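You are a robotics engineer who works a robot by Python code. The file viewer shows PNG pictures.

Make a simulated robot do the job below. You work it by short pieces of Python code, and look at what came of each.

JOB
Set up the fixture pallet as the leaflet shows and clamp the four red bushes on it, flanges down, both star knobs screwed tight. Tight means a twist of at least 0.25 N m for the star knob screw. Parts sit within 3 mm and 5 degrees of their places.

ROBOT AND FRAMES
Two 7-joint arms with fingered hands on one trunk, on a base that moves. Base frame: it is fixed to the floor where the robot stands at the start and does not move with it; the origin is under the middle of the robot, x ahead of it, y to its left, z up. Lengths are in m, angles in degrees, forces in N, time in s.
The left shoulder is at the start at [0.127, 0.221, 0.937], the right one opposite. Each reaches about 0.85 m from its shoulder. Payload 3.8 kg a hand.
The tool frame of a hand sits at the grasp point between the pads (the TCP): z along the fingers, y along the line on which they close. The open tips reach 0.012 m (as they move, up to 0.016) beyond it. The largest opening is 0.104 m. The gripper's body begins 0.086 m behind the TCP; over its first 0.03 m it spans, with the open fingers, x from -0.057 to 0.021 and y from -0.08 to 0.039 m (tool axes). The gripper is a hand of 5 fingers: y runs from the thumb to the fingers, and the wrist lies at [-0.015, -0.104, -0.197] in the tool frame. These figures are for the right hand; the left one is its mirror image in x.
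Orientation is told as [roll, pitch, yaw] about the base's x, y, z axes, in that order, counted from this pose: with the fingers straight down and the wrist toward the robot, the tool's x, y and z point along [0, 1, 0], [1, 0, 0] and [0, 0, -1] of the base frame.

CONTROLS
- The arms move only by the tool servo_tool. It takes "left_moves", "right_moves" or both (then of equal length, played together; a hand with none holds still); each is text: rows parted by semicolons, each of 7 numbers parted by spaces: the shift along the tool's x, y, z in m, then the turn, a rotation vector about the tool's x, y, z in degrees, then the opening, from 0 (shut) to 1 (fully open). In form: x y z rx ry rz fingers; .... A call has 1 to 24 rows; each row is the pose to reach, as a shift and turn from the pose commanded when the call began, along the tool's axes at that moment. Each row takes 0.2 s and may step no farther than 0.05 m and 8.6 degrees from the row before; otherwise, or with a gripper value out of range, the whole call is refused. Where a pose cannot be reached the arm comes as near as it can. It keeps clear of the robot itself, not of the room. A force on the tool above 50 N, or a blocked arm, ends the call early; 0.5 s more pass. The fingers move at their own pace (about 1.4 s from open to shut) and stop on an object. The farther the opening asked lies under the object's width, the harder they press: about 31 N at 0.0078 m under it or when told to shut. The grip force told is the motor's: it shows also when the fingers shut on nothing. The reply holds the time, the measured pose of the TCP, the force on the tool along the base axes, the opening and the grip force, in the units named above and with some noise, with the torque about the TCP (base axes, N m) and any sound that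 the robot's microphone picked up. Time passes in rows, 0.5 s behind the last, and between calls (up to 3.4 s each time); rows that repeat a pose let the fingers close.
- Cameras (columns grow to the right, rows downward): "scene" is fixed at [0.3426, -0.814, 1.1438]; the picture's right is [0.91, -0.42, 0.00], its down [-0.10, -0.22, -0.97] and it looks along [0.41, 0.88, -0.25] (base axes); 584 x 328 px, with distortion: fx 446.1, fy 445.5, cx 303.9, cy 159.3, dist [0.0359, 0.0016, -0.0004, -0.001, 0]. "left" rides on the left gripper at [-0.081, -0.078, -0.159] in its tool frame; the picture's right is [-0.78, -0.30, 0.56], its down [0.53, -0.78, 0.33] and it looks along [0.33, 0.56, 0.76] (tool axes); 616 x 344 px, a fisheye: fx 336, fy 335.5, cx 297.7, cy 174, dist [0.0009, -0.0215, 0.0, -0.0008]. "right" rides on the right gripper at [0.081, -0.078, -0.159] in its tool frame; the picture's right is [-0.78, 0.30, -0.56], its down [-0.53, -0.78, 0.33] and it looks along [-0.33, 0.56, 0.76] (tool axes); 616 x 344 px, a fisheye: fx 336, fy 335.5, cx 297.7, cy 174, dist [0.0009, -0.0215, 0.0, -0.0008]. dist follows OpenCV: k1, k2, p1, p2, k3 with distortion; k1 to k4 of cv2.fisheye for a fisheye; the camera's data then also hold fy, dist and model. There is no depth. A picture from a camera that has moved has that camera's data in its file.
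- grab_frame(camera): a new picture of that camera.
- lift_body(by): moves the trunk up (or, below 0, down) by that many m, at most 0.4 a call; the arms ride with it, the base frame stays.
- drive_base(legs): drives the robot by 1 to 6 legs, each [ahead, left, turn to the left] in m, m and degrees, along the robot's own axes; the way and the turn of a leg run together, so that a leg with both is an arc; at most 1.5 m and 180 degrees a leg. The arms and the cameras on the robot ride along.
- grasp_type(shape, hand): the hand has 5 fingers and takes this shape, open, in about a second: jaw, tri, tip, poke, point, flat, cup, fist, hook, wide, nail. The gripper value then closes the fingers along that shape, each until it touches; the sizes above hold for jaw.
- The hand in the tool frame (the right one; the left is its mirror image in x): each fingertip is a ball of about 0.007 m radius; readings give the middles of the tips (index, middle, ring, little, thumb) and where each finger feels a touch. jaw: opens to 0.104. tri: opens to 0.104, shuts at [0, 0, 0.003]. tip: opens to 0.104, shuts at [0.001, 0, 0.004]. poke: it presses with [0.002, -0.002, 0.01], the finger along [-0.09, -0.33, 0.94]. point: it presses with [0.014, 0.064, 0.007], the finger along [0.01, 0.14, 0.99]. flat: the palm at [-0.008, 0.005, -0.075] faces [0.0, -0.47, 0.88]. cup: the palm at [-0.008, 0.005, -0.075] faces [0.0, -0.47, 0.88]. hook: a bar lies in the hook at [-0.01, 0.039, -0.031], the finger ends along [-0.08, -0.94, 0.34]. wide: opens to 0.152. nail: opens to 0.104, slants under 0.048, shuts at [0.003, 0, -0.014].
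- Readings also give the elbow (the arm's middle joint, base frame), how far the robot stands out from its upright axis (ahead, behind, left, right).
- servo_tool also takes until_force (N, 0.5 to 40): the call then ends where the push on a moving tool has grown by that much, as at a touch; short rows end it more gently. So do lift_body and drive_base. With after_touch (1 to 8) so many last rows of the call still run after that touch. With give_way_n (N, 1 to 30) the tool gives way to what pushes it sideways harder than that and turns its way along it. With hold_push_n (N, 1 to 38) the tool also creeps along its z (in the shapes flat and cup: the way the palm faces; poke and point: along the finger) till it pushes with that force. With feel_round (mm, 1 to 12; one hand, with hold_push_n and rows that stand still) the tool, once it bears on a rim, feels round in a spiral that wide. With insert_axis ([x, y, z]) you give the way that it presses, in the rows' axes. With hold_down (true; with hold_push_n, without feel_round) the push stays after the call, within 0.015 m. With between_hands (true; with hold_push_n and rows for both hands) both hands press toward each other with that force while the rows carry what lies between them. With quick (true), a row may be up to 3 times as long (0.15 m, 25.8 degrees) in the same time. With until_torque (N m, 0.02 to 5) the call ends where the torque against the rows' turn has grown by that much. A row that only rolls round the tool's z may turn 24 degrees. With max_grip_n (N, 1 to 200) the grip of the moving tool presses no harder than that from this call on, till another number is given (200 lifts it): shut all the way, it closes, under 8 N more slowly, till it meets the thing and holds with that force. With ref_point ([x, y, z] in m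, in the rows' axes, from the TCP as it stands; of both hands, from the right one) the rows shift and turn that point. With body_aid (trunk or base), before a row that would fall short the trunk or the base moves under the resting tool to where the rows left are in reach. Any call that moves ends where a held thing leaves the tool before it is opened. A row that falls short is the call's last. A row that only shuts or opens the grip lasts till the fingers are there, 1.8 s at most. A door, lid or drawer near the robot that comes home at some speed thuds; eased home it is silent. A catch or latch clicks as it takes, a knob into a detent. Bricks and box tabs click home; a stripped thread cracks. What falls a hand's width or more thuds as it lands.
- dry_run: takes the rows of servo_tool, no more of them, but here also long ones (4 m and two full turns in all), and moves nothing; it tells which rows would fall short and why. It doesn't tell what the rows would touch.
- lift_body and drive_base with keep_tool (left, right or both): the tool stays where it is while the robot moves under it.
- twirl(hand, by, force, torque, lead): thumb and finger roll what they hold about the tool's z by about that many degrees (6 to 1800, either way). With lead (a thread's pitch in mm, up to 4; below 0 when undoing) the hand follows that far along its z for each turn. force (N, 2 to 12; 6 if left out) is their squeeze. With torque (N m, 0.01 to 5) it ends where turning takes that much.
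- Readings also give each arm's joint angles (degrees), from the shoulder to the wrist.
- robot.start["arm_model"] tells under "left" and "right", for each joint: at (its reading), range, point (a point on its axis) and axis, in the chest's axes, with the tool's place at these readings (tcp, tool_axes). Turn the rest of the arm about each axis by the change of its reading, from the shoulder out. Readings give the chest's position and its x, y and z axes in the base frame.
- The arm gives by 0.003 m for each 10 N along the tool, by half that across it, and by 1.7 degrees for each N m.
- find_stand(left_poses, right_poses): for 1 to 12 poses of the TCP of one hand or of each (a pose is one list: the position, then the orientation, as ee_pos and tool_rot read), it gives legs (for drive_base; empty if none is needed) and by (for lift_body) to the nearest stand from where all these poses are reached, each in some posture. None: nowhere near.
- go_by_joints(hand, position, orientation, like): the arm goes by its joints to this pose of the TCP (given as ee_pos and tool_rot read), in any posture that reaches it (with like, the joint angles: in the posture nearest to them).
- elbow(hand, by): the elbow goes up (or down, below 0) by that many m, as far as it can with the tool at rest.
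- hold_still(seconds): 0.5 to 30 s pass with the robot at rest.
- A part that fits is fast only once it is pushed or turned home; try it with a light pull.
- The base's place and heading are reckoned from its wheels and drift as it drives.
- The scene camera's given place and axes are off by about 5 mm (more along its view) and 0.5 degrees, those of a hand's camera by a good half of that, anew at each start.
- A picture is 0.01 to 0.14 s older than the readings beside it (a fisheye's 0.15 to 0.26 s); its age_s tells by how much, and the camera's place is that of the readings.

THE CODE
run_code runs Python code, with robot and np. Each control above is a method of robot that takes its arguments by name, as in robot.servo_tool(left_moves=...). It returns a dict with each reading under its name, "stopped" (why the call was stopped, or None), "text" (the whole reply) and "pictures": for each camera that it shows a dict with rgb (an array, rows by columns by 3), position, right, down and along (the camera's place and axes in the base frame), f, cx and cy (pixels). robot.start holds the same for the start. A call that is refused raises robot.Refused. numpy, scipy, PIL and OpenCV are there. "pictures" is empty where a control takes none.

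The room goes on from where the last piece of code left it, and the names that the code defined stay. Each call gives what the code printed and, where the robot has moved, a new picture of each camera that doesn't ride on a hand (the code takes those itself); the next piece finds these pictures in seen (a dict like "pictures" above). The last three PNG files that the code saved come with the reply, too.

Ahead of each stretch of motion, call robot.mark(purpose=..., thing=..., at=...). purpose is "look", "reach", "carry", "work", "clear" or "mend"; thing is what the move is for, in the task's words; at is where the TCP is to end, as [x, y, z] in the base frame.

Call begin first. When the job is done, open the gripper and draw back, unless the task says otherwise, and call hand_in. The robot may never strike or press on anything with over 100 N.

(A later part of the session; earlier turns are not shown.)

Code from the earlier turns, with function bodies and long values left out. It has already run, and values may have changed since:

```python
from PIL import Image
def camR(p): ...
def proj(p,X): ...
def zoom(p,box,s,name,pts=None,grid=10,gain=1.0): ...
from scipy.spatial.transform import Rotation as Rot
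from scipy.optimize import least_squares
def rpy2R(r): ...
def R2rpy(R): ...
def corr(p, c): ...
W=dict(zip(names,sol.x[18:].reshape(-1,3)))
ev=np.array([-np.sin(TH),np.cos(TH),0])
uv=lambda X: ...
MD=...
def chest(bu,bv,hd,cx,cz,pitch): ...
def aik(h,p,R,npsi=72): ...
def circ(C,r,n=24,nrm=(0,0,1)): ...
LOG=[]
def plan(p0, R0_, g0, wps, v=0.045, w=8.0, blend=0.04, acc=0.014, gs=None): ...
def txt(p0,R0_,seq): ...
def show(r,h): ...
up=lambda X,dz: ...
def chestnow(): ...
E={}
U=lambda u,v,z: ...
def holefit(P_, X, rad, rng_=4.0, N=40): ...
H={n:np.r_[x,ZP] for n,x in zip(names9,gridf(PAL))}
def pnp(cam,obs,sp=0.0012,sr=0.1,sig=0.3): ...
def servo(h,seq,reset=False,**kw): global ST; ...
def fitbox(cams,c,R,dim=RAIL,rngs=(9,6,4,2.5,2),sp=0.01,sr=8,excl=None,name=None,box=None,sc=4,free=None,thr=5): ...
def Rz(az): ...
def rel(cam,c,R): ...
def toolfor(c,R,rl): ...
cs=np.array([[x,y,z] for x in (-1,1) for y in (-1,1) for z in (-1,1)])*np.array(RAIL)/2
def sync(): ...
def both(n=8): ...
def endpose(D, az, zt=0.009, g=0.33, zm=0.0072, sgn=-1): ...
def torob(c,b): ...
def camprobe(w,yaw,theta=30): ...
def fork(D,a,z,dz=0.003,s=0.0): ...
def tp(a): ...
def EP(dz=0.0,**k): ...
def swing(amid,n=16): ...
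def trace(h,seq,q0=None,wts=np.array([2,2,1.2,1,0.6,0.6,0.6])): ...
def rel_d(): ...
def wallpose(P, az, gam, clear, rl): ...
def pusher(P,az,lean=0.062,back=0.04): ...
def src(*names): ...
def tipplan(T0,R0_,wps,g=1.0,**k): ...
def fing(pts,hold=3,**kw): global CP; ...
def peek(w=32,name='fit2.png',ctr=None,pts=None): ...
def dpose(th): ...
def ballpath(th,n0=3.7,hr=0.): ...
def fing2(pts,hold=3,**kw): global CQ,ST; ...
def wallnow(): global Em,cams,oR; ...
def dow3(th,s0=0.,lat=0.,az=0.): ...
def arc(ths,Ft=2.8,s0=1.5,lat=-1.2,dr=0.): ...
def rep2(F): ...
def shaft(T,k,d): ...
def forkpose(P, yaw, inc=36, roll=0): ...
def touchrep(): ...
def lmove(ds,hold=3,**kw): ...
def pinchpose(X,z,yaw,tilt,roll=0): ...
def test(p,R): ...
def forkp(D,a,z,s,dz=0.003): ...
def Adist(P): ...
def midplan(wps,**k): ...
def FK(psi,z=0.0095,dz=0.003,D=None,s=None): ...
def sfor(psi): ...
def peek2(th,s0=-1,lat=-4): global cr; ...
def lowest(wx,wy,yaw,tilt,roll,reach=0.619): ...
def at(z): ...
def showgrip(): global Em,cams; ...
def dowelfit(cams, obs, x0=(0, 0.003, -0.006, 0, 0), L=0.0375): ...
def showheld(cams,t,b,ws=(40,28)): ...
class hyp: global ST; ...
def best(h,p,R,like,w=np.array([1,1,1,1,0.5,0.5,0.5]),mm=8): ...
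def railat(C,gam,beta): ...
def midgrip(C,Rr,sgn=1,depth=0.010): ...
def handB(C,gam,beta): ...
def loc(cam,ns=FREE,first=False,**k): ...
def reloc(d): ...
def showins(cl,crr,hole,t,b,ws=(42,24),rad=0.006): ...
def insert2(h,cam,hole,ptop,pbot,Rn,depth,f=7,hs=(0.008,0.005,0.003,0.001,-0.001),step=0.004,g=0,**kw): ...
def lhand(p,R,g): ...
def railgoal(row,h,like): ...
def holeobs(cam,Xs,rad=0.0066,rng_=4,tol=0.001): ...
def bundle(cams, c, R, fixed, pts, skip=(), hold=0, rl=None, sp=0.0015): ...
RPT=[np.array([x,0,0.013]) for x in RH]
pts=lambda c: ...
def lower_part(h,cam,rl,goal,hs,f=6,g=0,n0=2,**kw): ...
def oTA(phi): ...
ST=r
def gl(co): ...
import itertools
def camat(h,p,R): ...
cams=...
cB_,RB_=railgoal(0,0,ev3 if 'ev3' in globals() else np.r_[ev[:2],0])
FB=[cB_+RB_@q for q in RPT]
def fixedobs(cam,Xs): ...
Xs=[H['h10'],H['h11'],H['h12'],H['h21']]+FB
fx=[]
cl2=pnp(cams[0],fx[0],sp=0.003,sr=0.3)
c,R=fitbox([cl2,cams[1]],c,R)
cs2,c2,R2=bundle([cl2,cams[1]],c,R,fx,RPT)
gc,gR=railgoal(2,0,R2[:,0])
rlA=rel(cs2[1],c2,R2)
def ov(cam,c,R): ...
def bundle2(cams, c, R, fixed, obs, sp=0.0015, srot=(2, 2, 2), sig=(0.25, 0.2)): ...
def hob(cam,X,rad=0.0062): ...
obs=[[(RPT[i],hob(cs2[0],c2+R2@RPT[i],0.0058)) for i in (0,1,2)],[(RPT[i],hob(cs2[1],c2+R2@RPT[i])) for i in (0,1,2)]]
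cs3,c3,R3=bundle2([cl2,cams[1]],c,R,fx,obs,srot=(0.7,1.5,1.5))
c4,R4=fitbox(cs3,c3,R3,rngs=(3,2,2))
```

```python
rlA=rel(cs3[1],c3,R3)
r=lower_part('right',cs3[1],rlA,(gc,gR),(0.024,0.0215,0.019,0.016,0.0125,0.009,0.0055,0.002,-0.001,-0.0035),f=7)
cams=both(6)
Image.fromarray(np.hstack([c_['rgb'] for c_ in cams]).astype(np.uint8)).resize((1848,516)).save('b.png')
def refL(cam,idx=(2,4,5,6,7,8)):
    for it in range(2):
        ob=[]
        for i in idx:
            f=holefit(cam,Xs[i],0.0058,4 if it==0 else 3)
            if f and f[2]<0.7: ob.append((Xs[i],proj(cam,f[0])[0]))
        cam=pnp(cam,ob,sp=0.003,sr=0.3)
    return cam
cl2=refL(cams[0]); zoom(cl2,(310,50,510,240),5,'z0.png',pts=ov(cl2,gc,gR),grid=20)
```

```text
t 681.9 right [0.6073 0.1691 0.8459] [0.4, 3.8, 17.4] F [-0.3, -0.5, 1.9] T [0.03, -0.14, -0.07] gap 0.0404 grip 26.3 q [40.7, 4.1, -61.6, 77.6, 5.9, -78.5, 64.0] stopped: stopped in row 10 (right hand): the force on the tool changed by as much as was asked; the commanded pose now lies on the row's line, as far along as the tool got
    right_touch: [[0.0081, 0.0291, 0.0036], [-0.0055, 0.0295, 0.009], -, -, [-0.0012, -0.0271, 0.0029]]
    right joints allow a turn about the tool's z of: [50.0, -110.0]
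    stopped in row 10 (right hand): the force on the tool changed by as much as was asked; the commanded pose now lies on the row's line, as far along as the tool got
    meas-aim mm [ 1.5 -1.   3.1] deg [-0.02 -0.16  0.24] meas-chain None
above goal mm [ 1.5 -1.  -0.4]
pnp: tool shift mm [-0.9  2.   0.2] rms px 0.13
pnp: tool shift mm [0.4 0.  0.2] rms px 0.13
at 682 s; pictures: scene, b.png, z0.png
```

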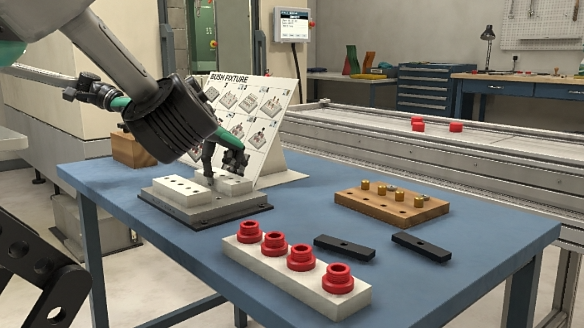

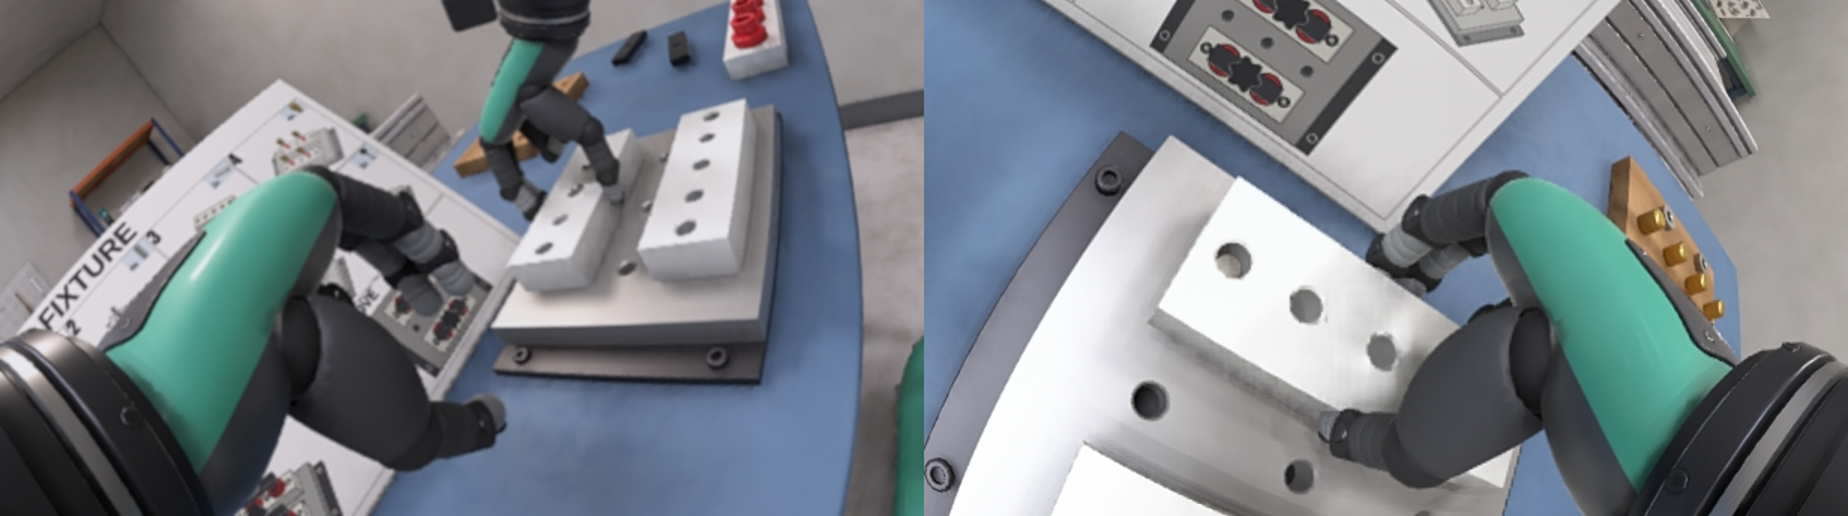

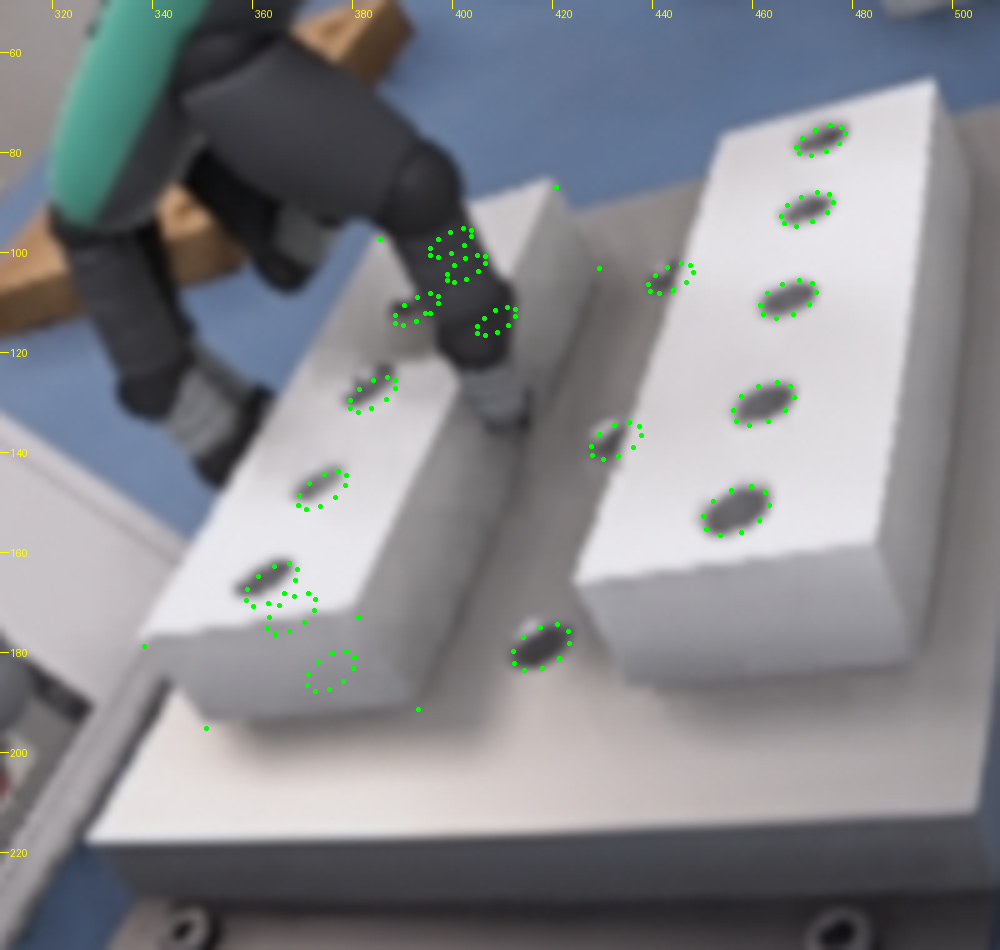

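```python
qr=np.array(ST['right_joint angles'])
W['b3']=2*W['b2']-W['b1']
def rh(row,s,z=0.0): 
    c_,R_=railgoal(row,0,np.r_[ev[:2],0]); return c_+R_@np.array([s,0,0.013+z])
T_={'b0':W['b0'],'b3':W['b3'],'u0':W['u0'],'u1':W['u1'],'u2':W['u2'],'u3':W['u3'],'st0':W['st0'],'st1':W['st1'],'w0':W['w0'],'w1':W['w1'],'nL':rh(0,0.034,0.02),'nR':rh(0,-0.034,0.02),'fL':rh(2,0.034,0.02),'fR':rh(2,-0.034,0.02)}
print('shoulder',chestnow())
for k,X in T_.items():
    s=k+' '+str(uv(X).round(3))
    for y_ in (-10,17,30,45):
        b=best('right',X,rpy2R([0,0,y_]),qr,mm=3); s+='\n    %d: '%y_+('none' if b is None else str(b[0].round(0))+' mg %d elbow z %.2f'%(b[1],b[2][2]))
    print(s)
```

```text
shoulder (array([ 0.1488, -0.0792,  1.2715]), array([[ 0.9272, -0.3731,  0.0336],
       [ 0.3729,  0.9278,  0.0135],
       [-0.0362,  0.    ,  0.9993]]))
b0 [ 0.873 -0.244  0.841]
    -10: none
    17: none
    30: none
    45: none
b3 [ 0.863 -0.392  0.841]
    -10: none
    17: none
    30: none
    45: none
u0 [ 0.506 -0.295  0.853]
    -10: [ 21.  56. -61. 128.   5. -90.  98.] mg 16 elbow z 1.10
    17: [ 23.  67. -64. 130.   9. -65.  80.] mg 13 elbow z 1.15
    30: [ 28.  72. -68. 129.  13. -53.  70.] mg 14 elbow z 1.17
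    45: [ 30.  75. -69. 127.  23. -40.  52.] mg 16 elbow z 1.19
u1 [ 0.508 -0.358  0.853]
    -10: [ 25.  70. -65. 129.  11. -79. 102.] mg 14 elbow z 1.16
    17: [ 25.  80. -67. 130.  11. -53.  83.] mg 14 elbow z 1.20
    30: [ 26.  83. -67. 128.  15. -41.  70.] mg 15 elbow z 1.22
    45: [ 39.  85. -79. 125.  27. -28.  49.] mg 19 elbow z 1.23
u2 [ 0.508 -0.422  0.853]
    -10: [ 31.  82. -72. 129.  13. -66. 104.] mg 15 elbow z 1.21
    17: [ 11.  90. -54. 127.  12. -41.  84.] mg 17 elbow z 1.25
    30: [  7.  92. -51. 124.  16. -28.  71.] mg 19 elbow z 1.26
    45: [ 13.  93. -55. 120.  38. -17.  39.] mg 23 elbow z 1.26
u3 [ 0.502 -0.5    0.853]
    -10: [ 29.  93. -74. 125.  14. -51. 105.] mg 19 elbow z 1.26
    17: [ 33.  98. -79. 121.  12. -26.  84.] mg 23 elbow z 1.29
    30: [ 33.  99. -78. 117.  23. -14.  64.] mg 26 elbow z 1.29
    45: [ 39.  98. -82. 112.  92.  -9. -18.] mg 31 elbow z 1.28
st0 [ 0.625 -0.402  0.815]
    -10: [ 27.  58. -55. 102.  16. -66.  85.] mg 41 elbow z 1.12
    17: [ 30.  66. -60. 102.  26. -43.  61.] mg 42 elbow z 1.15
    30: [ 30.  68. -59.  99.  38. -34.  40.] mg 44 elbow z 1.16
    45: [ 29.  67. -56.  95.  62. -29.   5.] mg 49 elbow z 1.16
st1 [ 0.727 -0.487  0.815]
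    -10: [ 36.  50. -48.  74.  27. -53.  62.] mg 61 elbow z 1.11
    17: [ 35.  54. -48.  71.  50. -38.  22.] mg 68 elbow z 1.12
    30: [ 35.  53. -45.  66.  67. -37.  -7.] mg 63 elbow z 1.12
    45: [ 34.  47. -35.  57.  80. -45. -39.] mg 55 elbow z 1.10
w0 [ 0.914 -0.288  0.83 ]
    -10: none
    17: none
    30: none
    45: none
w1 [ 0.914 -0.374  0.829]
    -10: none
    17: none
    30: none
    45: none
nL [0.527 0.016 0.872]
    -10: [  35.   -6.  -69.   83.   -8. -107.   95.] mg 8 elbow z 1.04
    17: [ 34.   4. -70.  95.  -4. -92.  74.] mg 22 elbow z 1.03
    30: [ 35.   8. -69.  98.   1. -85.  63.] mg 30 elbow z 1.03
    45: [ 35.  13. -68. 101.   8. -76.  49.] mg 35 elbow z 1.03
nR [ 0.527 -0.052  0.872]
    -10: [  32.    6.  -67.   98.   -8. -108.   92.] mg 7 elbow z 1.02
    17: [ 31.  16. -68. 107.  -2. -92.  72.] mg 23 elbow z 1.02
    30: [ 31.  21. -66. 110.   3. -83.  61.] mg 31 elbow z 1.03
    45: [ 31.  25. -64. 111.  11. -74.  47.] mg 32 elbow z 1.03
fL [0.631 0.015 0.872]
    -10: [ 46. -11. -63.  62.  -3. -93.  89.] mg 12 elbow z 1.08
    17: [ 43.  -0. -63.  76.   2. -81.  67.] mg 22 elbow z 1.06
    30: [ 42.   3. -62.  79.   7. -74.  54.] mg 26 elbow z 1.05
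    45: [ 42.   7. -61.  81.  16. -66.  38.] mg 29 elbow z 1.06
fR [ 0.631 -0.053  0.872]
    -10: [ 41.   2. -60.  79.  -3. -96.  86.] mg 18 elbow z 1.05
    17: [ 39.  11. -60.  89.   4. -81.  64.] mg 33 elbow z 1.04
    30: [ 38.  15. -59.  91.  10. -74.  51.] mg 38 elbow z 1.05
    45: [ 40.  19. -60.  92.  21. -66.  37.] mg 42 elbow z 1.06
at 682 s; pictures: none, as the robot has not moved
```

```python
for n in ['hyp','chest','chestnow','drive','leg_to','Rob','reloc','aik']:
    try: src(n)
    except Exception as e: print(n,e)
print('\n'.join(l for l in ST['text'].split('\n') if l.startswith(('trunk','robot','stands','chest'))))
seen_=set()
for h_,s_,r_ in LOG:
    t_=[l for l in r_['text'].split('\n') if l.startswith(('trunk','robot x','stands','chest'))]
    key=t_[0][:20]+t_[1][:25]
    if key not in seen_ and r_['time_s']<140: seen_.add(key); print(r_['time_s'],t_)
```

```text
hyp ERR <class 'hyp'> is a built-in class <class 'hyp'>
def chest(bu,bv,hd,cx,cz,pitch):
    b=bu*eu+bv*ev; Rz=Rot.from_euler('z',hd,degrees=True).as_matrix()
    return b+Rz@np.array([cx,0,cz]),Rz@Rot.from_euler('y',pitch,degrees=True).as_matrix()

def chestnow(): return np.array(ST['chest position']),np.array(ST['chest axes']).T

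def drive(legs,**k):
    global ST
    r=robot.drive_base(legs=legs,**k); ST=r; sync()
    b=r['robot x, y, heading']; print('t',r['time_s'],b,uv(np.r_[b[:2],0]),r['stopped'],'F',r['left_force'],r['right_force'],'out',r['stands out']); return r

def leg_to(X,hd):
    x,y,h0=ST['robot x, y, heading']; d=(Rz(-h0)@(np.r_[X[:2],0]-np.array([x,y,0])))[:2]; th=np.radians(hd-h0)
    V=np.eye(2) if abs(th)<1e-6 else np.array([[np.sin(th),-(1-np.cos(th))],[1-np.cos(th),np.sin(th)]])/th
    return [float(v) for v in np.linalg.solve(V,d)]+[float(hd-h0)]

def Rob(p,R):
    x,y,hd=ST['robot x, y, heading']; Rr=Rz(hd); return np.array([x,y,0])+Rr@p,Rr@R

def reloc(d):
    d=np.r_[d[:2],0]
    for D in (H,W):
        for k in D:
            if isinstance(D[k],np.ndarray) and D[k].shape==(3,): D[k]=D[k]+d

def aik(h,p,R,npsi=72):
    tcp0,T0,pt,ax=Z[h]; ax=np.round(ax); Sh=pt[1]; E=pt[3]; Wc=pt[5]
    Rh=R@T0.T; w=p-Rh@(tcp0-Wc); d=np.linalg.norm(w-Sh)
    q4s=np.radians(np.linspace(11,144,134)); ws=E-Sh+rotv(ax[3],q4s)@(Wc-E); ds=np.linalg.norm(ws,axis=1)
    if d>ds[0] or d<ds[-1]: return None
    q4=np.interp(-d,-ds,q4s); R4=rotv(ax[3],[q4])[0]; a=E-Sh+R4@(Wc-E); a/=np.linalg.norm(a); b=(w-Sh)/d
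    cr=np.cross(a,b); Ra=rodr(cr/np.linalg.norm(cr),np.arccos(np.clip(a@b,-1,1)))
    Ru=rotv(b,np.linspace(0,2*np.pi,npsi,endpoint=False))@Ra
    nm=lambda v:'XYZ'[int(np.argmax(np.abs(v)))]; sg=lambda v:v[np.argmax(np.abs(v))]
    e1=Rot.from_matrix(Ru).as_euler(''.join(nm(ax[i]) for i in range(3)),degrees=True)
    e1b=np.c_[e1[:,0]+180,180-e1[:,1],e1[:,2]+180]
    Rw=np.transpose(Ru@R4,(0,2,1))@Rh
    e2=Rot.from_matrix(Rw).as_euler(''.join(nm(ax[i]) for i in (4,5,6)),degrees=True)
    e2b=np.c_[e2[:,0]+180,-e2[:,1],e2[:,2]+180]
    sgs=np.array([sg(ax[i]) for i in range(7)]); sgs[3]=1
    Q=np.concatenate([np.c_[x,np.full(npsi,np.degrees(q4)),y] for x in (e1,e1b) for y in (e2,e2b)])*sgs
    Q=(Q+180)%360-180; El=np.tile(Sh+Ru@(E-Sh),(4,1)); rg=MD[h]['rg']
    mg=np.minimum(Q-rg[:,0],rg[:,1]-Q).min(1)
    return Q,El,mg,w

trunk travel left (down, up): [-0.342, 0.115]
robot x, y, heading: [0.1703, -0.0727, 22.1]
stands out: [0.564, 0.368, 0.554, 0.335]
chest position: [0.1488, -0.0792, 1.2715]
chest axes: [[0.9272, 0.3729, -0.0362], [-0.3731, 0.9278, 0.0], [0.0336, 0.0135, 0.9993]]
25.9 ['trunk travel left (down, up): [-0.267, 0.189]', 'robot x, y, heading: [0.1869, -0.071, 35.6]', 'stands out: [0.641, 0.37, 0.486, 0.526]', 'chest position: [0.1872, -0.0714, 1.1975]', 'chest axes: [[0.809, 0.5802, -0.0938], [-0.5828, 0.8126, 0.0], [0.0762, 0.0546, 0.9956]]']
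at 682 s; pictures: none, as the robot has not moved
```

```python
tab={}
for h_,s_,r_ in LOG:
    x,y,hd=r_['robot x, y, heading']; cp=np.array(r_['chest position']); A_=np.array(r_['chest axes'])
    d=Rz(-hd)@(cp-np.array([x,y,0])); tab[round(cp[2],2)]=(r_['trunk travel left (down, up)'],d.round(3),round(np.degrees(np.arcsin(-A_[0][2])),1),r_['stands out'])
for k in sorted(tab): print(k,tab[k])
print(robot.start['trunk travel left (down, up)'],robot.start['chest position'],robot.start['chest axes'],robot.start['stands out'])
print(MD['right']['rg'])
```

```text
0.89 ([0.0, 0.456], array([0.122, 0.002, 0.89 ]), np.float64(30.9), [0.479, 0.371, 0.558, 0.525])
1.2 ([-0.268, 0.188], array([ 0.001, -0.001,  1.197]), np.float64(5.4), [0.55, 0.37, 0.427, 0.565])
1.27 ([-0.342, 0.115], array([-0.022,  0.002,  1.272]), np.float64(2.1), [0.564, 0.368, 0.554, 0.335])
[-0.05, 0.406] [0.0901, -0.0009, 0.9539] [[0.9097, 0.0, -0.4153], [0.0, 1.0, 0.0], [0.4153, 0.0, 0.9097]] [0.64, 0.316, 0.443, 0.54]
[[ -66.  170.]
 [ -23.  147.]
 [-147.  147.]
 [   2.  144.]
 [-164.  164.]
 [-115.  115.]
 [-172.  172.]]
at 682 s; pictures: none, as the robot has not moved
```

```python
from scipy.interpolate import PchipInterpolator as PI
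TS=[0,0.05,0.267,0.342]; fxs=PI(TS,[0.122,0.090,0.001,-0.022]); fzs=PI(TS,[0.89,0.954,1.197,1.272]); fps=PI(TS,[30.9,24.5,5.4,2.1])
def mgn(h,ch,X,R):
    cp,cR=ch; o=aik(h,cR.T@(np.array(X)-cp),cR.T@R,48)
    if o is None: return -99,None
    Q,El,mg,w=o; ok=(Q[:,1]>-30)&(np.abs(Q[:,0]-30)<60)&(Q[:,5]<0)&(np.abs(Q[:,2]+50)<60)
    if not ok.any(): return -50,None
    m=np.where(ok,np.minimum(mg,np.abs(Q[:,5])-5),-99); i=m.argmax(); return m[i],Q[i]
TR={'b0':(W['b0'],(0,15,30)),'b3':(W['b3'],(0,15,30)),'w0':(up(W['w0'],0.01),(0,15,30)),'w1':(up(W['w1'],0.01),(0,15,30)),'u0':(up(W['u0'],0.03),(0,15,30)),'u1':(up(W['u1'],0.03),(0,15,30)),'u3':(up(W['u3'],0.03),(0,15,30)),
 'st0':(W['st0'],(0,15,30)),'st1':(W['st1'],(0,15,30)),'nL':(rh(0,0.034,0.05),(17,)),'nR':(rh(0,-0.034,0.07),(17,)),'fL':(rh(2,0.034,0.02),(17,))}
out=[]
for u_,v_,hd,s_ in itertools.product((0.141,0.16,0.18),(-0.12,-0.06,-0.18),(22,29,36,43),(0.2,0.24,0.28,0.32)):
    ch=chest(u_,v_,hd,float(fxs(s_)),float(fzs(s_)),float(fps(s_)))
    ms={k:max(mgn('right',ch,X,rpy2R([0,0,y_]))[0] for y_ in ys) for k,(X,ys) in TR.items()}
    out.append((min(ms.values()),u_,v_,hd,s_,{k:int(m) for k,m in ms.items()}))
out.sort(key=lambda x:-x[0])
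for o in out[:14]: print(round(o[0]),o[1:])
print()
for o in [o for o in out if o[1]==0.141 and o[2]==-0.12][:8]: print(round(o[0]),o[1:])
```

```text
0 (0.141, -0.06, 36, 0.32, {'b0': 54, 'b3': 52, 'w0': 29, 'w1': 18, 'u0': 0, 'u1': 5, 'u3': 15, 'st0': 30, 'st1': 43, 'nL': 22, 'nR': 10, 'fL': 37})
-99 (0.141, -0.12, 22, 0.2, {'b0': 53, 'b3': 54, 'w0': 44, 'w1': 44, 'u0': -99, 'u1': -99, 'u3': 5, 'st0': 18, 'st1': 48, 'nL': 5, 'nR': 3, 'fL': 19})
-99 (0.141, -0.12, 22, 0.24, {'b0': 48, 'b3': 54, 'w0': 27, 'w1': 27, 'u0': -99, 'u1': -99, 'u3': 8, 'st0': 24, 'st1': 54, 'nL': 13, 'nR': 12, 'fL': 31})
-99 (0.141, -0.12, 22, 0.28, {'b0': 38, 'b3': 46, 'w0': -99, 'w1': -99, 'u0': -99, 'u1': 1, 'u3': 13, 'st0': 32, 'st1': 54, 'nL': 22, 'nR': 20, 'fL': 30})
-99 (0.141, -0.12, 22, 0.32, {'b0': -99, 'b3': 28, 'w0': -99, 'w1': -99, 'u0': 6, 'u1': 7, 'u3': 16, 'st0': 39, 'st1': 54, 'nL': 27, 'nR': 27, 'fL': 28})
-99 (0.141, -0.12, 29, 0.2, {'b0': 54, 'b3': 54, 'w0': 54, 'w1': 54, 'u0': -99, 'u1': -99, 'u3': 3, 'st0': 14, 'st1': 36, 'nL': 4, 'nR': 1, 'fL': 18})
-99 (0.141, -0.12, 29, 0.24, {'b0': 54, 'b3': 54, 'w0': 47, 'w1': 46, 'u0': -99, 'u1': -99, 'u3': 6, 'st0': 20, 'st1': 49, 'nL': 12, 'nR': 11, 'fL': 27})
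-99 (0.141, -0.12, 29, 0.28, {'b0': 51, 'b3': 54, 'w0': 29, 'w1': 28, 'u0': -99, 'u1': -99, 'u3': 11, 'st0': 27, 'st1': 52, 'nL': 21, 'nR': 19, 'fL': 35})
-99 (0.141, -0.12, 29, 0.32, {'b0': 39, 'b3': 46, 'w0': -99, 'w1': -99, 'u0': 2, 'u1': 3, 'u3': 13, 'st0': 35, 'st1': 54, 'nL': 24, 'nR': 24, 'fL': 36})
-99 (0.141, -0.12, 36, 0.2, {'b0': 54, 'b3': 54, 'w0': 54, 'w1': 54, 'u0': -99, 'u1': -99, 'u3': -6, 'st0': 11, 'st1': 32, 'nL': 0, 'nR': 1, 'fL': 17})
-99 (0.141, -0.12, 36, 0.24, {'b0': 54, 'b3': 54, 'w0': 54, 'w1': 54, 'u0': -99, 'u1': -99, 'u3': 2, 'st0': 17, 'st1': 35, 'nL': 7, 'nR': 10, 'fL': 26})
-99 (0.141, -0.12, 36, 0.28, {'b0': 54, 'b3': 54, 'w0': 47, 'w1': 46, 'u0': -99, 'u1': -99, 'u3': 8, 'st0': 23, 'st1': 45, 'nL': 16, 'nR': 14, 'fL': 34})
-99 (0.141, -0.12, 36, 0.32, {'b0': 51, 'b3': 54, 'w0': 29, 'w1': 27, 'u0': -99, 'u1': 0, 'u3': 13, 'st0': 27, 'st1': 51, 'nL': 23, 'nR': 19, 'fL': 38})
-99 (0.141, -0.12, 43, 0.2, {'b0': 54, 'b3': 54, 'w0': 53, 'w1': 54, 'u0': -99, 'u1': -99, 'u3': -11, 'st0': 9, 'st1': 31, 'nL': 1, 'nR': -1, 'fL': 13})

-99 (0.141, -0.12, 22, 0.2, {'b0': 53, 'b3': 54, 'w0': 44, 'w1': 44, 'u0': -99, 'u1': -99, 'u3': 5, 'st0': 18, 'st1': 48, 'nL': 5, 'nR': 3, 'fL': 19})
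-99 (0.141, -0.12, 22, 0.24, {'b0': 48, 'b3': 54, 'w0': 27, 'w1': 27, 'u0': -99, 'u1': -99, 'u3': 8, 'st0': 24, 'st1': 54, 'nL': 13, 'nR': 12, 'fL': 31})
-99 (0.141, -0.12, 22, 0.28, {'b0': 38, 'b3': 46, 'w0': -99, 'w1': -99, 'u0': -99, 'u1': 1, 'u3': 13, 'st0': 32, 'st1': 54, 'nL': 22, 'nR': 20, 'fL': 30})
-99 (0.141, -0.12, 22, 0.32, {'b0': -99, 'b3': 28, 'w0': -99, 'w1': -99, 'u0': 6, 'u1': 7, 'u3': 16, 'st0': 39, 'st1': 54, 'nL': 27, 'nR': 27, 'fL': 28})
-99 (0.141, -0.12, 29, 0.2, {'b0': 54, 'b3': 54, 'w0': 54, 'w1': 54, 'u0': -99, 'u1': -99, 'u3': 3, 'st0': 14, 'st1': 36, 'nL': 4, 'nR': 1, 'fL': 18})
-99 (0.141, -0.12, 29, 0.24, {'b0': 54, 'b3': 54, 'w0': 47, 'w1': 46, 'u0': -99, 'u1': -99, 'u3': 6, 'st0': 20, 'st1': 49, 'nL': 12, 'nR': 11, 'fL': 27})
-99 (0.141, -0.12, 29, 0.28, {'b0': 51, 'b3': 54, 'w0': 29, 'w1': 28, 'u0': -99, 'u1': -99, 'u3': 11, 'st0': 27, 'st1': 52, 'nL': 21, 'nR': 19, 'fL': 35})
-99 (0.141, -0.12, 29, 0.32, {'b0': 39, 'b3': 46, 'w0': -99, 'w1': -99, 'u0': 2, 'u1': 3, 'u3': 13, 'st0': 35, 'st1': 54, 'nL': 24, 'nR': 24, 'fL': 36})
at 682 s; pictures: none, as the robot has not moved
```

```python
p_,R_=E['right']
robot.mark(purpose="work",thing="white rail",at=[float(x) for x in up(p_,-0.003)])
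r=servo('right',[(up(p_,-0.002),R_,0),(up(p_,-0.0035),R_,0),(up(p_,-0.005),R_,0)],reset=True,until_force=12)
cams=both(6); cl2=refL(cams[0]); zoom(cl2,(310,50,510,240),5,'z0.png',pts=ov(cl2,gc,gR),grid=20)
```

```text
t 682.9 right [0.6068 0.1697 0.8453] [0.5, 3.3, 17.4] F [-0.8, -0.8, 8.9] T [0.07, -0.33, -0.07] gap 0.0403 grip 26.2 q [40.5, 4.2, -61.7, 77.6, 5.4, -78.1, 64.3] stopped: None
    right_touch: [[0.0083, 0.0298, 0.0044], [-0.0057, 0.0291, 0.0104], -, -, [-0.0009, -0.0264, 0.0034]]
    right joints allow a turn about the tool's z of: [50.0, -110.0]
    meas-aim mm [ 0.3 -0.4  3.4] deg [ 0.34 -0.43  0.01] meas-chain [ 0.3 -0.4  3.4]
pnp: tool shift mm [-1.   4.2  1.6] rms px 0.13
pnp: tool shift mm [-0.2  0.5  0.5] rms px 0.12
at 683 s; pictures: scene, z0.png
```

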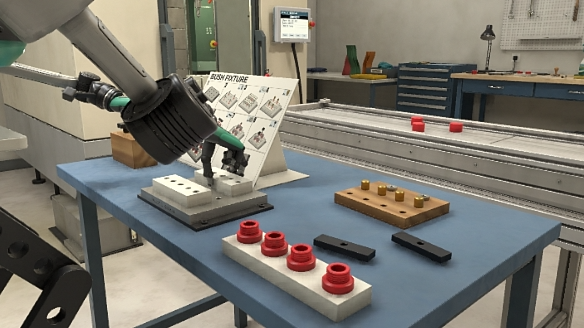

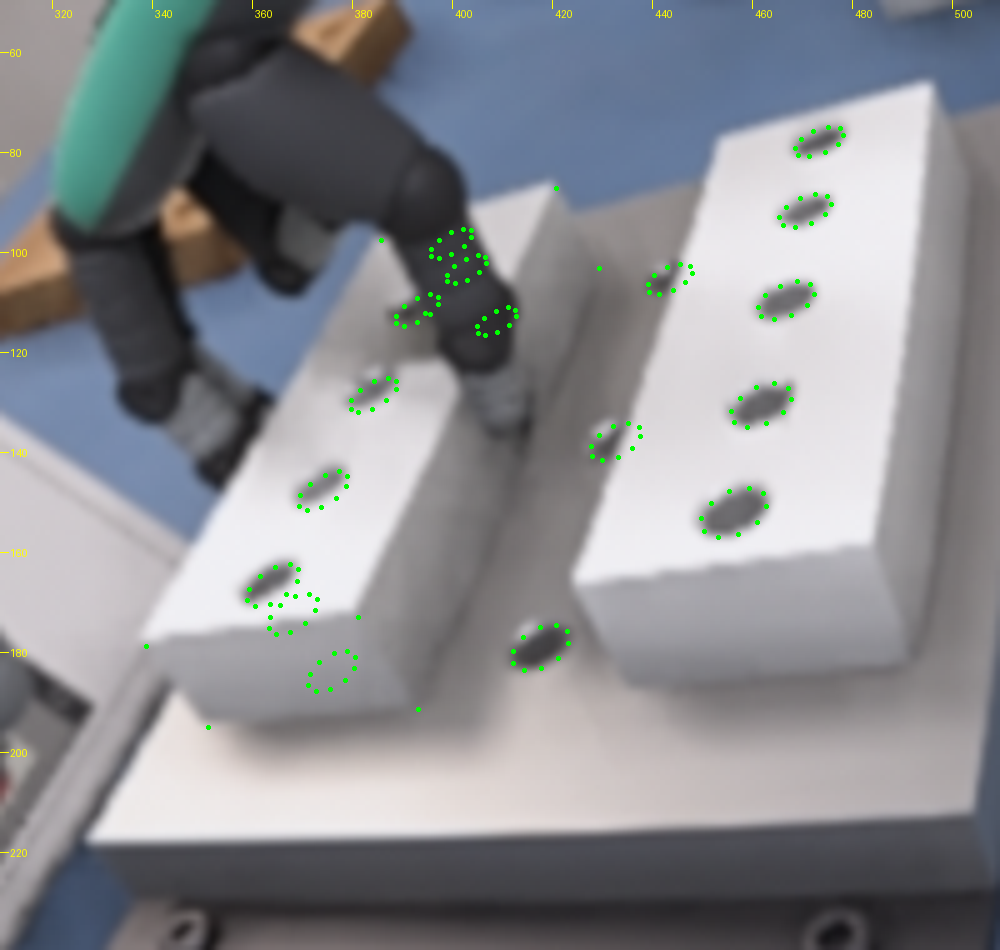

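```python
p_,R_=E['right']
Rp=rpy2R([0,0,22]); GP=np.array([0,0.002,0])
hov=up(W['b0'],0.022+0.092)-Rp@GP
pre=[(up(p_,0.003),R_,0.58),(up(p_,0.004),R_,0.66),(up(p_,0.008),R_,0.68)]
seq=pre+plan(*pre[-1],[(up(p_,0.075),R_,0.68),(U(0.72,-0.15,0.955),Rp,0.45),(hov,Rp,0.30)],v=0.045,blend=0.035)
print(len(seq)); d=robot.dry_run(right_moves=txt(*E['right'],seq))['text'].split('\n')[0]; print(d)
print([(uv(s[0]).round(3).tolist()) for s in seq])
```

```text
15
every row is in reach
[[0.631, -0.018, 0.848], [0.631, -0.018, 0.849], [0.631, -0.018, 0.853], [0.631, -0.018, 0.866], [0.631, -0.018, 0.891], [0.641, -0.033, 0.923], [0.663, -0.066, 0.933], [0.686, -0.099, 0.942], [0.708, -0.132, 0.95], [0.737, -0.16, 0.955], [0.771, -0.182, 0.955], [0.806, -0.204, 0.955], [0.838, -0.224, 0.955], [0.86, -0.237, 0.955], [0.871, -0.244, 0.955]]
at 683 s; pictures: scene
```

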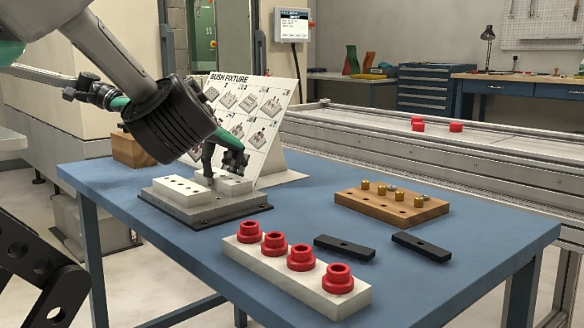

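```python
robot.mark(purpose="reach",thing="brass pin",at=[float(x) for x in hov])
r=servo('right',seq,reset=True)
cams=both(8); cl2=refL(cams[0]); zoom(cl2,(310,50,510,240),5,'z0.png',pts=ov(cl2,gc,gR),grid=20)
Image.fromarray(np.hstack([c_['rgb'] for c_ in cams]).astype(np.uint8)).resize((1848,516)).save('b.png')
for q in RPT: hob(cl2,gc+gR@q,0.0058)
```

```text
t 686.5 right [0.9029 0.0222 0.9458] [0.1, 1.0, 21.8] F [-0.3, -0.4, -0.6] T [0.04, -0.04, -0.01] gap 0.0305 grip 0.1 q [66.9, 10.3, -41.9, 34.1, 32.4, -55.1, 15.7] stopped: None
    right joints allow a turn about the tool's z of: [30.0, -20.0]
    meas-aim mm [-0.9 -2.  -9.3] deg [-0.28  0.97 -0.2 ] meas-chain [-0.6 -2.7 -3.8]
pnp: tool shift mm [-1.1  3.1  1. ] rms px 0.19
pnp: tool shift mm [ 1.1 -0.6 -0.7] rms px 0.18
    [ 1.  -1.8  0. ] 5.8 0.34 40
    [ 0.9 -2.3  0. ] 5.9 0.44 40
    [ 1.3 -2.1  0. ] 5.5 0.3 40
    [ 1.2 -3.1  0. ] 5.3 0.48 40
    [ 1.1 -2.9  0. ] 5.6 0.27 40
at 686 s; pictures: scene, z0.png, b.png
```

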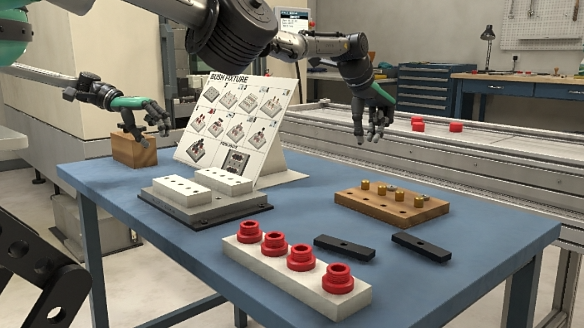

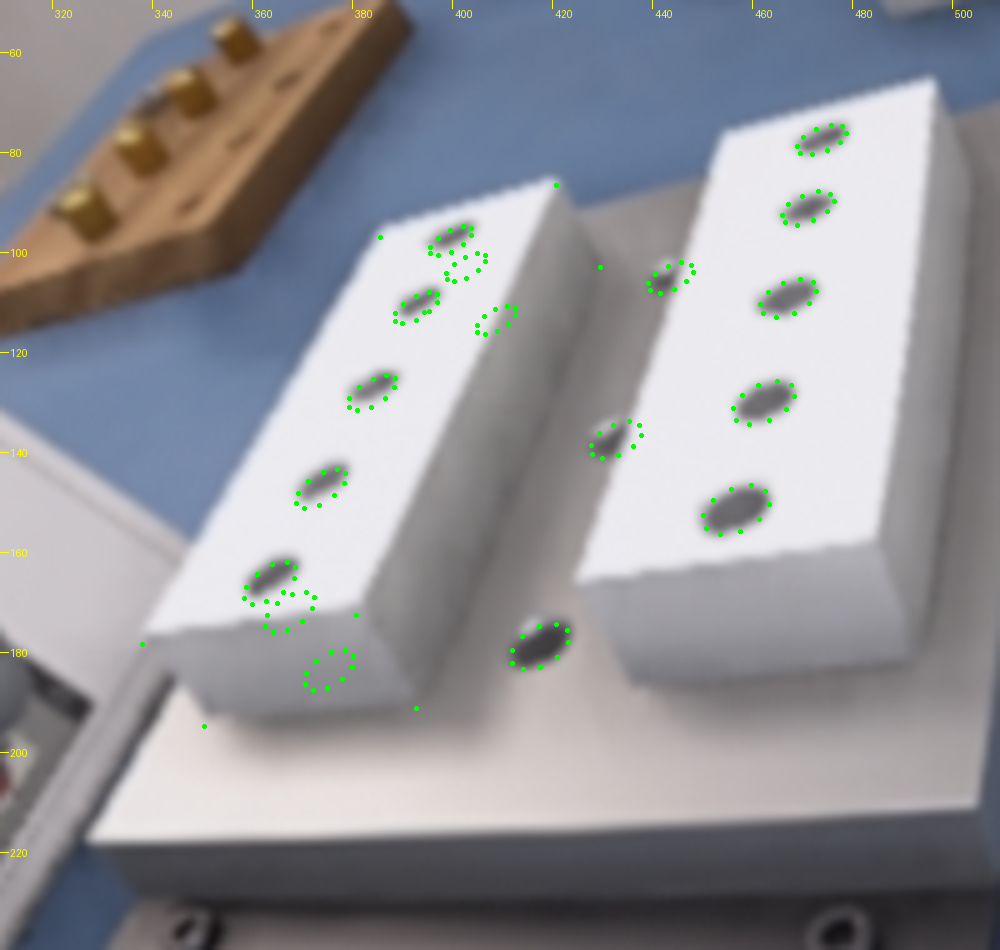

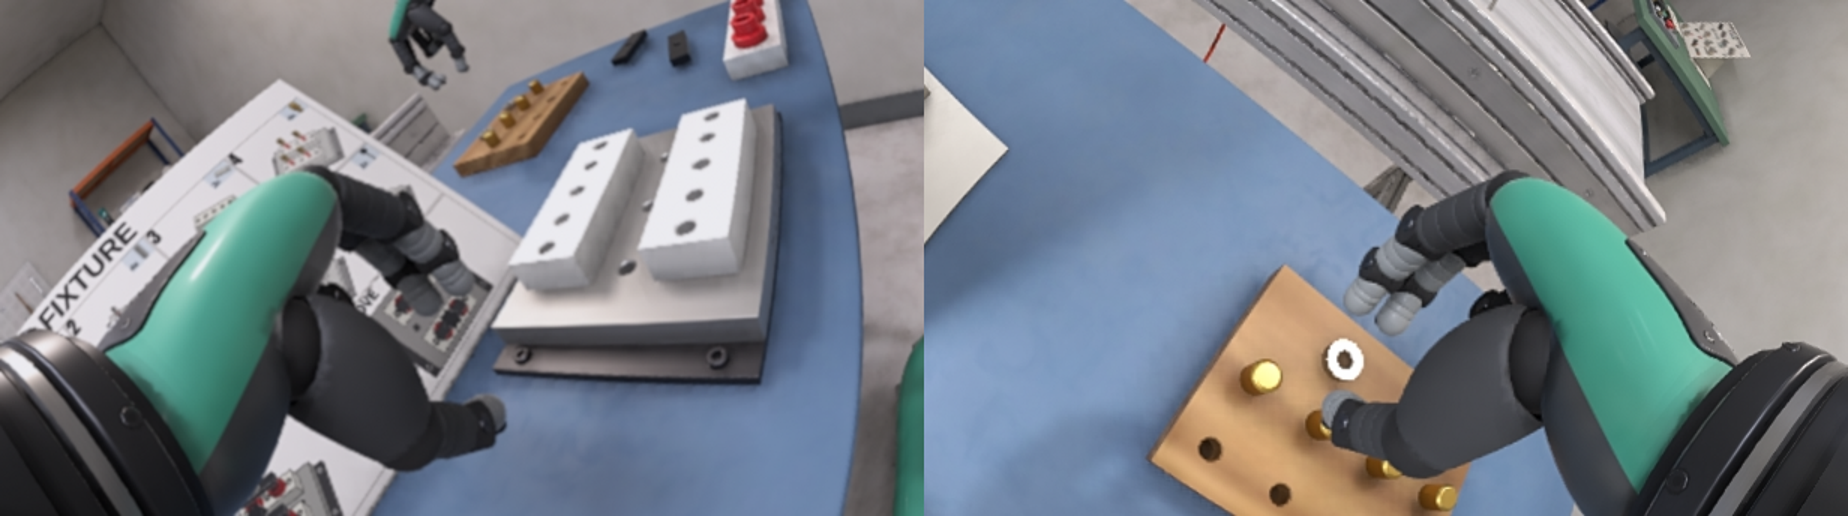

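```python
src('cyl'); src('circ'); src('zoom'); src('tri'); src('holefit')
cA=cams[1]
zoom(cA,(170,200,370,344),5,'z1.png',pts=np.vstack([proj(cA,circ(up(W[k],z),0.009,12)) for k in ('b0','b1','b2','b3') for z in (0,-0.0205)]+[proj(cA,circ(W['w0'],0.013,12))]+[proj(cA,circ(np.r_[W[k][:2],0.8205],0.0064,12)) for k in ('d0','d1')]),grid=20)
robot.mark(purpose="reach",thing="brass pin",at=[float(x) for x in up(E['right'][0],-0.08)])
r=robot.lift_body(by=-0.08,keep_tool='left'); ST=r; sync(); show(r,'right'); show(r,'left')
cams=both(8); cB=cams[1]
zoom(cB,(170,130,400,344),4.5,'z2.png',pts=np.vstack([proj(cB,circ(up(W[k],z),0.009,12)) for k in ('b0','b1','b2','b3') for z in (0,-0.0205)]+[proj(cB,circ(W['w0'],0.013,12))]+[proj(cB,circ(np.r_[W[k][:2],0.8205],0.0064,12)) for k in ('d0','d1')]),grid=20)
```

```text
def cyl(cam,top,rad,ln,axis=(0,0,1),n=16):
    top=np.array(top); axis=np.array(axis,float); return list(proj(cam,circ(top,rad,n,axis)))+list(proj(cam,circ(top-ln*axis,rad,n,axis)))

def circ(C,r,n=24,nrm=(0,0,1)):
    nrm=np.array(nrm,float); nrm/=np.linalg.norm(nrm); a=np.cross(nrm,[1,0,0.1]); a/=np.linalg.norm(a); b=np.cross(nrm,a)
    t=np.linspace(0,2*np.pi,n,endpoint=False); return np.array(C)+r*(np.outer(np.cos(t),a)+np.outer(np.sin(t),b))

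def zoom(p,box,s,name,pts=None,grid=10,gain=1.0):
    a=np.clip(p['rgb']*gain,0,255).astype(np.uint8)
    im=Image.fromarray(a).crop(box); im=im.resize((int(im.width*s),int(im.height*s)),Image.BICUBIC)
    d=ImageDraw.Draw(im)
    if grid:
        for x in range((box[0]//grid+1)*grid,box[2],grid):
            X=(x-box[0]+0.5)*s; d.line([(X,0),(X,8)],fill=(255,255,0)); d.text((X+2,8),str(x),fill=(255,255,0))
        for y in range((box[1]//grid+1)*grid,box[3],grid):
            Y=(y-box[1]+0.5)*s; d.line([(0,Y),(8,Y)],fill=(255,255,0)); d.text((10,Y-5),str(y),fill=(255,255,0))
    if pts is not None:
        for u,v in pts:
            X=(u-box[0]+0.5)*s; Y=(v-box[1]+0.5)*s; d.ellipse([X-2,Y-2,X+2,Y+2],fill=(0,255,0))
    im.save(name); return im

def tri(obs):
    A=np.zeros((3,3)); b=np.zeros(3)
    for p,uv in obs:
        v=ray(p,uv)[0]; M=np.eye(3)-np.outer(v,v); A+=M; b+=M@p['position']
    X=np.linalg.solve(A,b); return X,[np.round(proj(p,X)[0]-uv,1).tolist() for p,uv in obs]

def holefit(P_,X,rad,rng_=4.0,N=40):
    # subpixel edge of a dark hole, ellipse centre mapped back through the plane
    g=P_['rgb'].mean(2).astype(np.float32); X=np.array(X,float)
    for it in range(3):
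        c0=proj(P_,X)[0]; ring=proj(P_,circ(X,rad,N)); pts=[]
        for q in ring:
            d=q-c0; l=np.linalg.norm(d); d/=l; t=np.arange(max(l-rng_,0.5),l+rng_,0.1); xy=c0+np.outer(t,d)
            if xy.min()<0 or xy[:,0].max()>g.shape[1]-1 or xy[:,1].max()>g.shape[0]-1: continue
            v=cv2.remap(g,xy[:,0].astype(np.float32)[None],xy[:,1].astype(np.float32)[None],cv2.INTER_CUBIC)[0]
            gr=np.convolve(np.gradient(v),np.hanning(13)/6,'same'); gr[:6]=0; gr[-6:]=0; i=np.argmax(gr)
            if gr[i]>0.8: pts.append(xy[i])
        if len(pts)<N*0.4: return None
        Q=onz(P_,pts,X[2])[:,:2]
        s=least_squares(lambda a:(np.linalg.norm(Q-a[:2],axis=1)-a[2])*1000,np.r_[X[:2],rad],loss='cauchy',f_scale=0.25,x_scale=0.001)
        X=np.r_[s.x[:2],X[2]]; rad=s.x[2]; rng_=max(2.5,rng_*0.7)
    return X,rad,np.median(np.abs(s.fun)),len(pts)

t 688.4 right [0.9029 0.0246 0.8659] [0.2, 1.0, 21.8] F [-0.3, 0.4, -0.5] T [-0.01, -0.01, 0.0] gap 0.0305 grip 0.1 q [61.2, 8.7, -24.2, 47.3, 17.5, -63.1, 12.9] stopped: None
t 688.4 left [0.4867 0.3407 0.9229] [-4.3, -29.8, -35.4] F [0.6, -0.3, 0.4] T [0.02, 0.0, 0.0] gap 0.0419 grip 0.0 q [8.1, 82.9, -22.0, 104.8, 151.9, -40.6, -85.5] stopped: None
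at 688 s; pictures: scene, z1.png, z2.png
```

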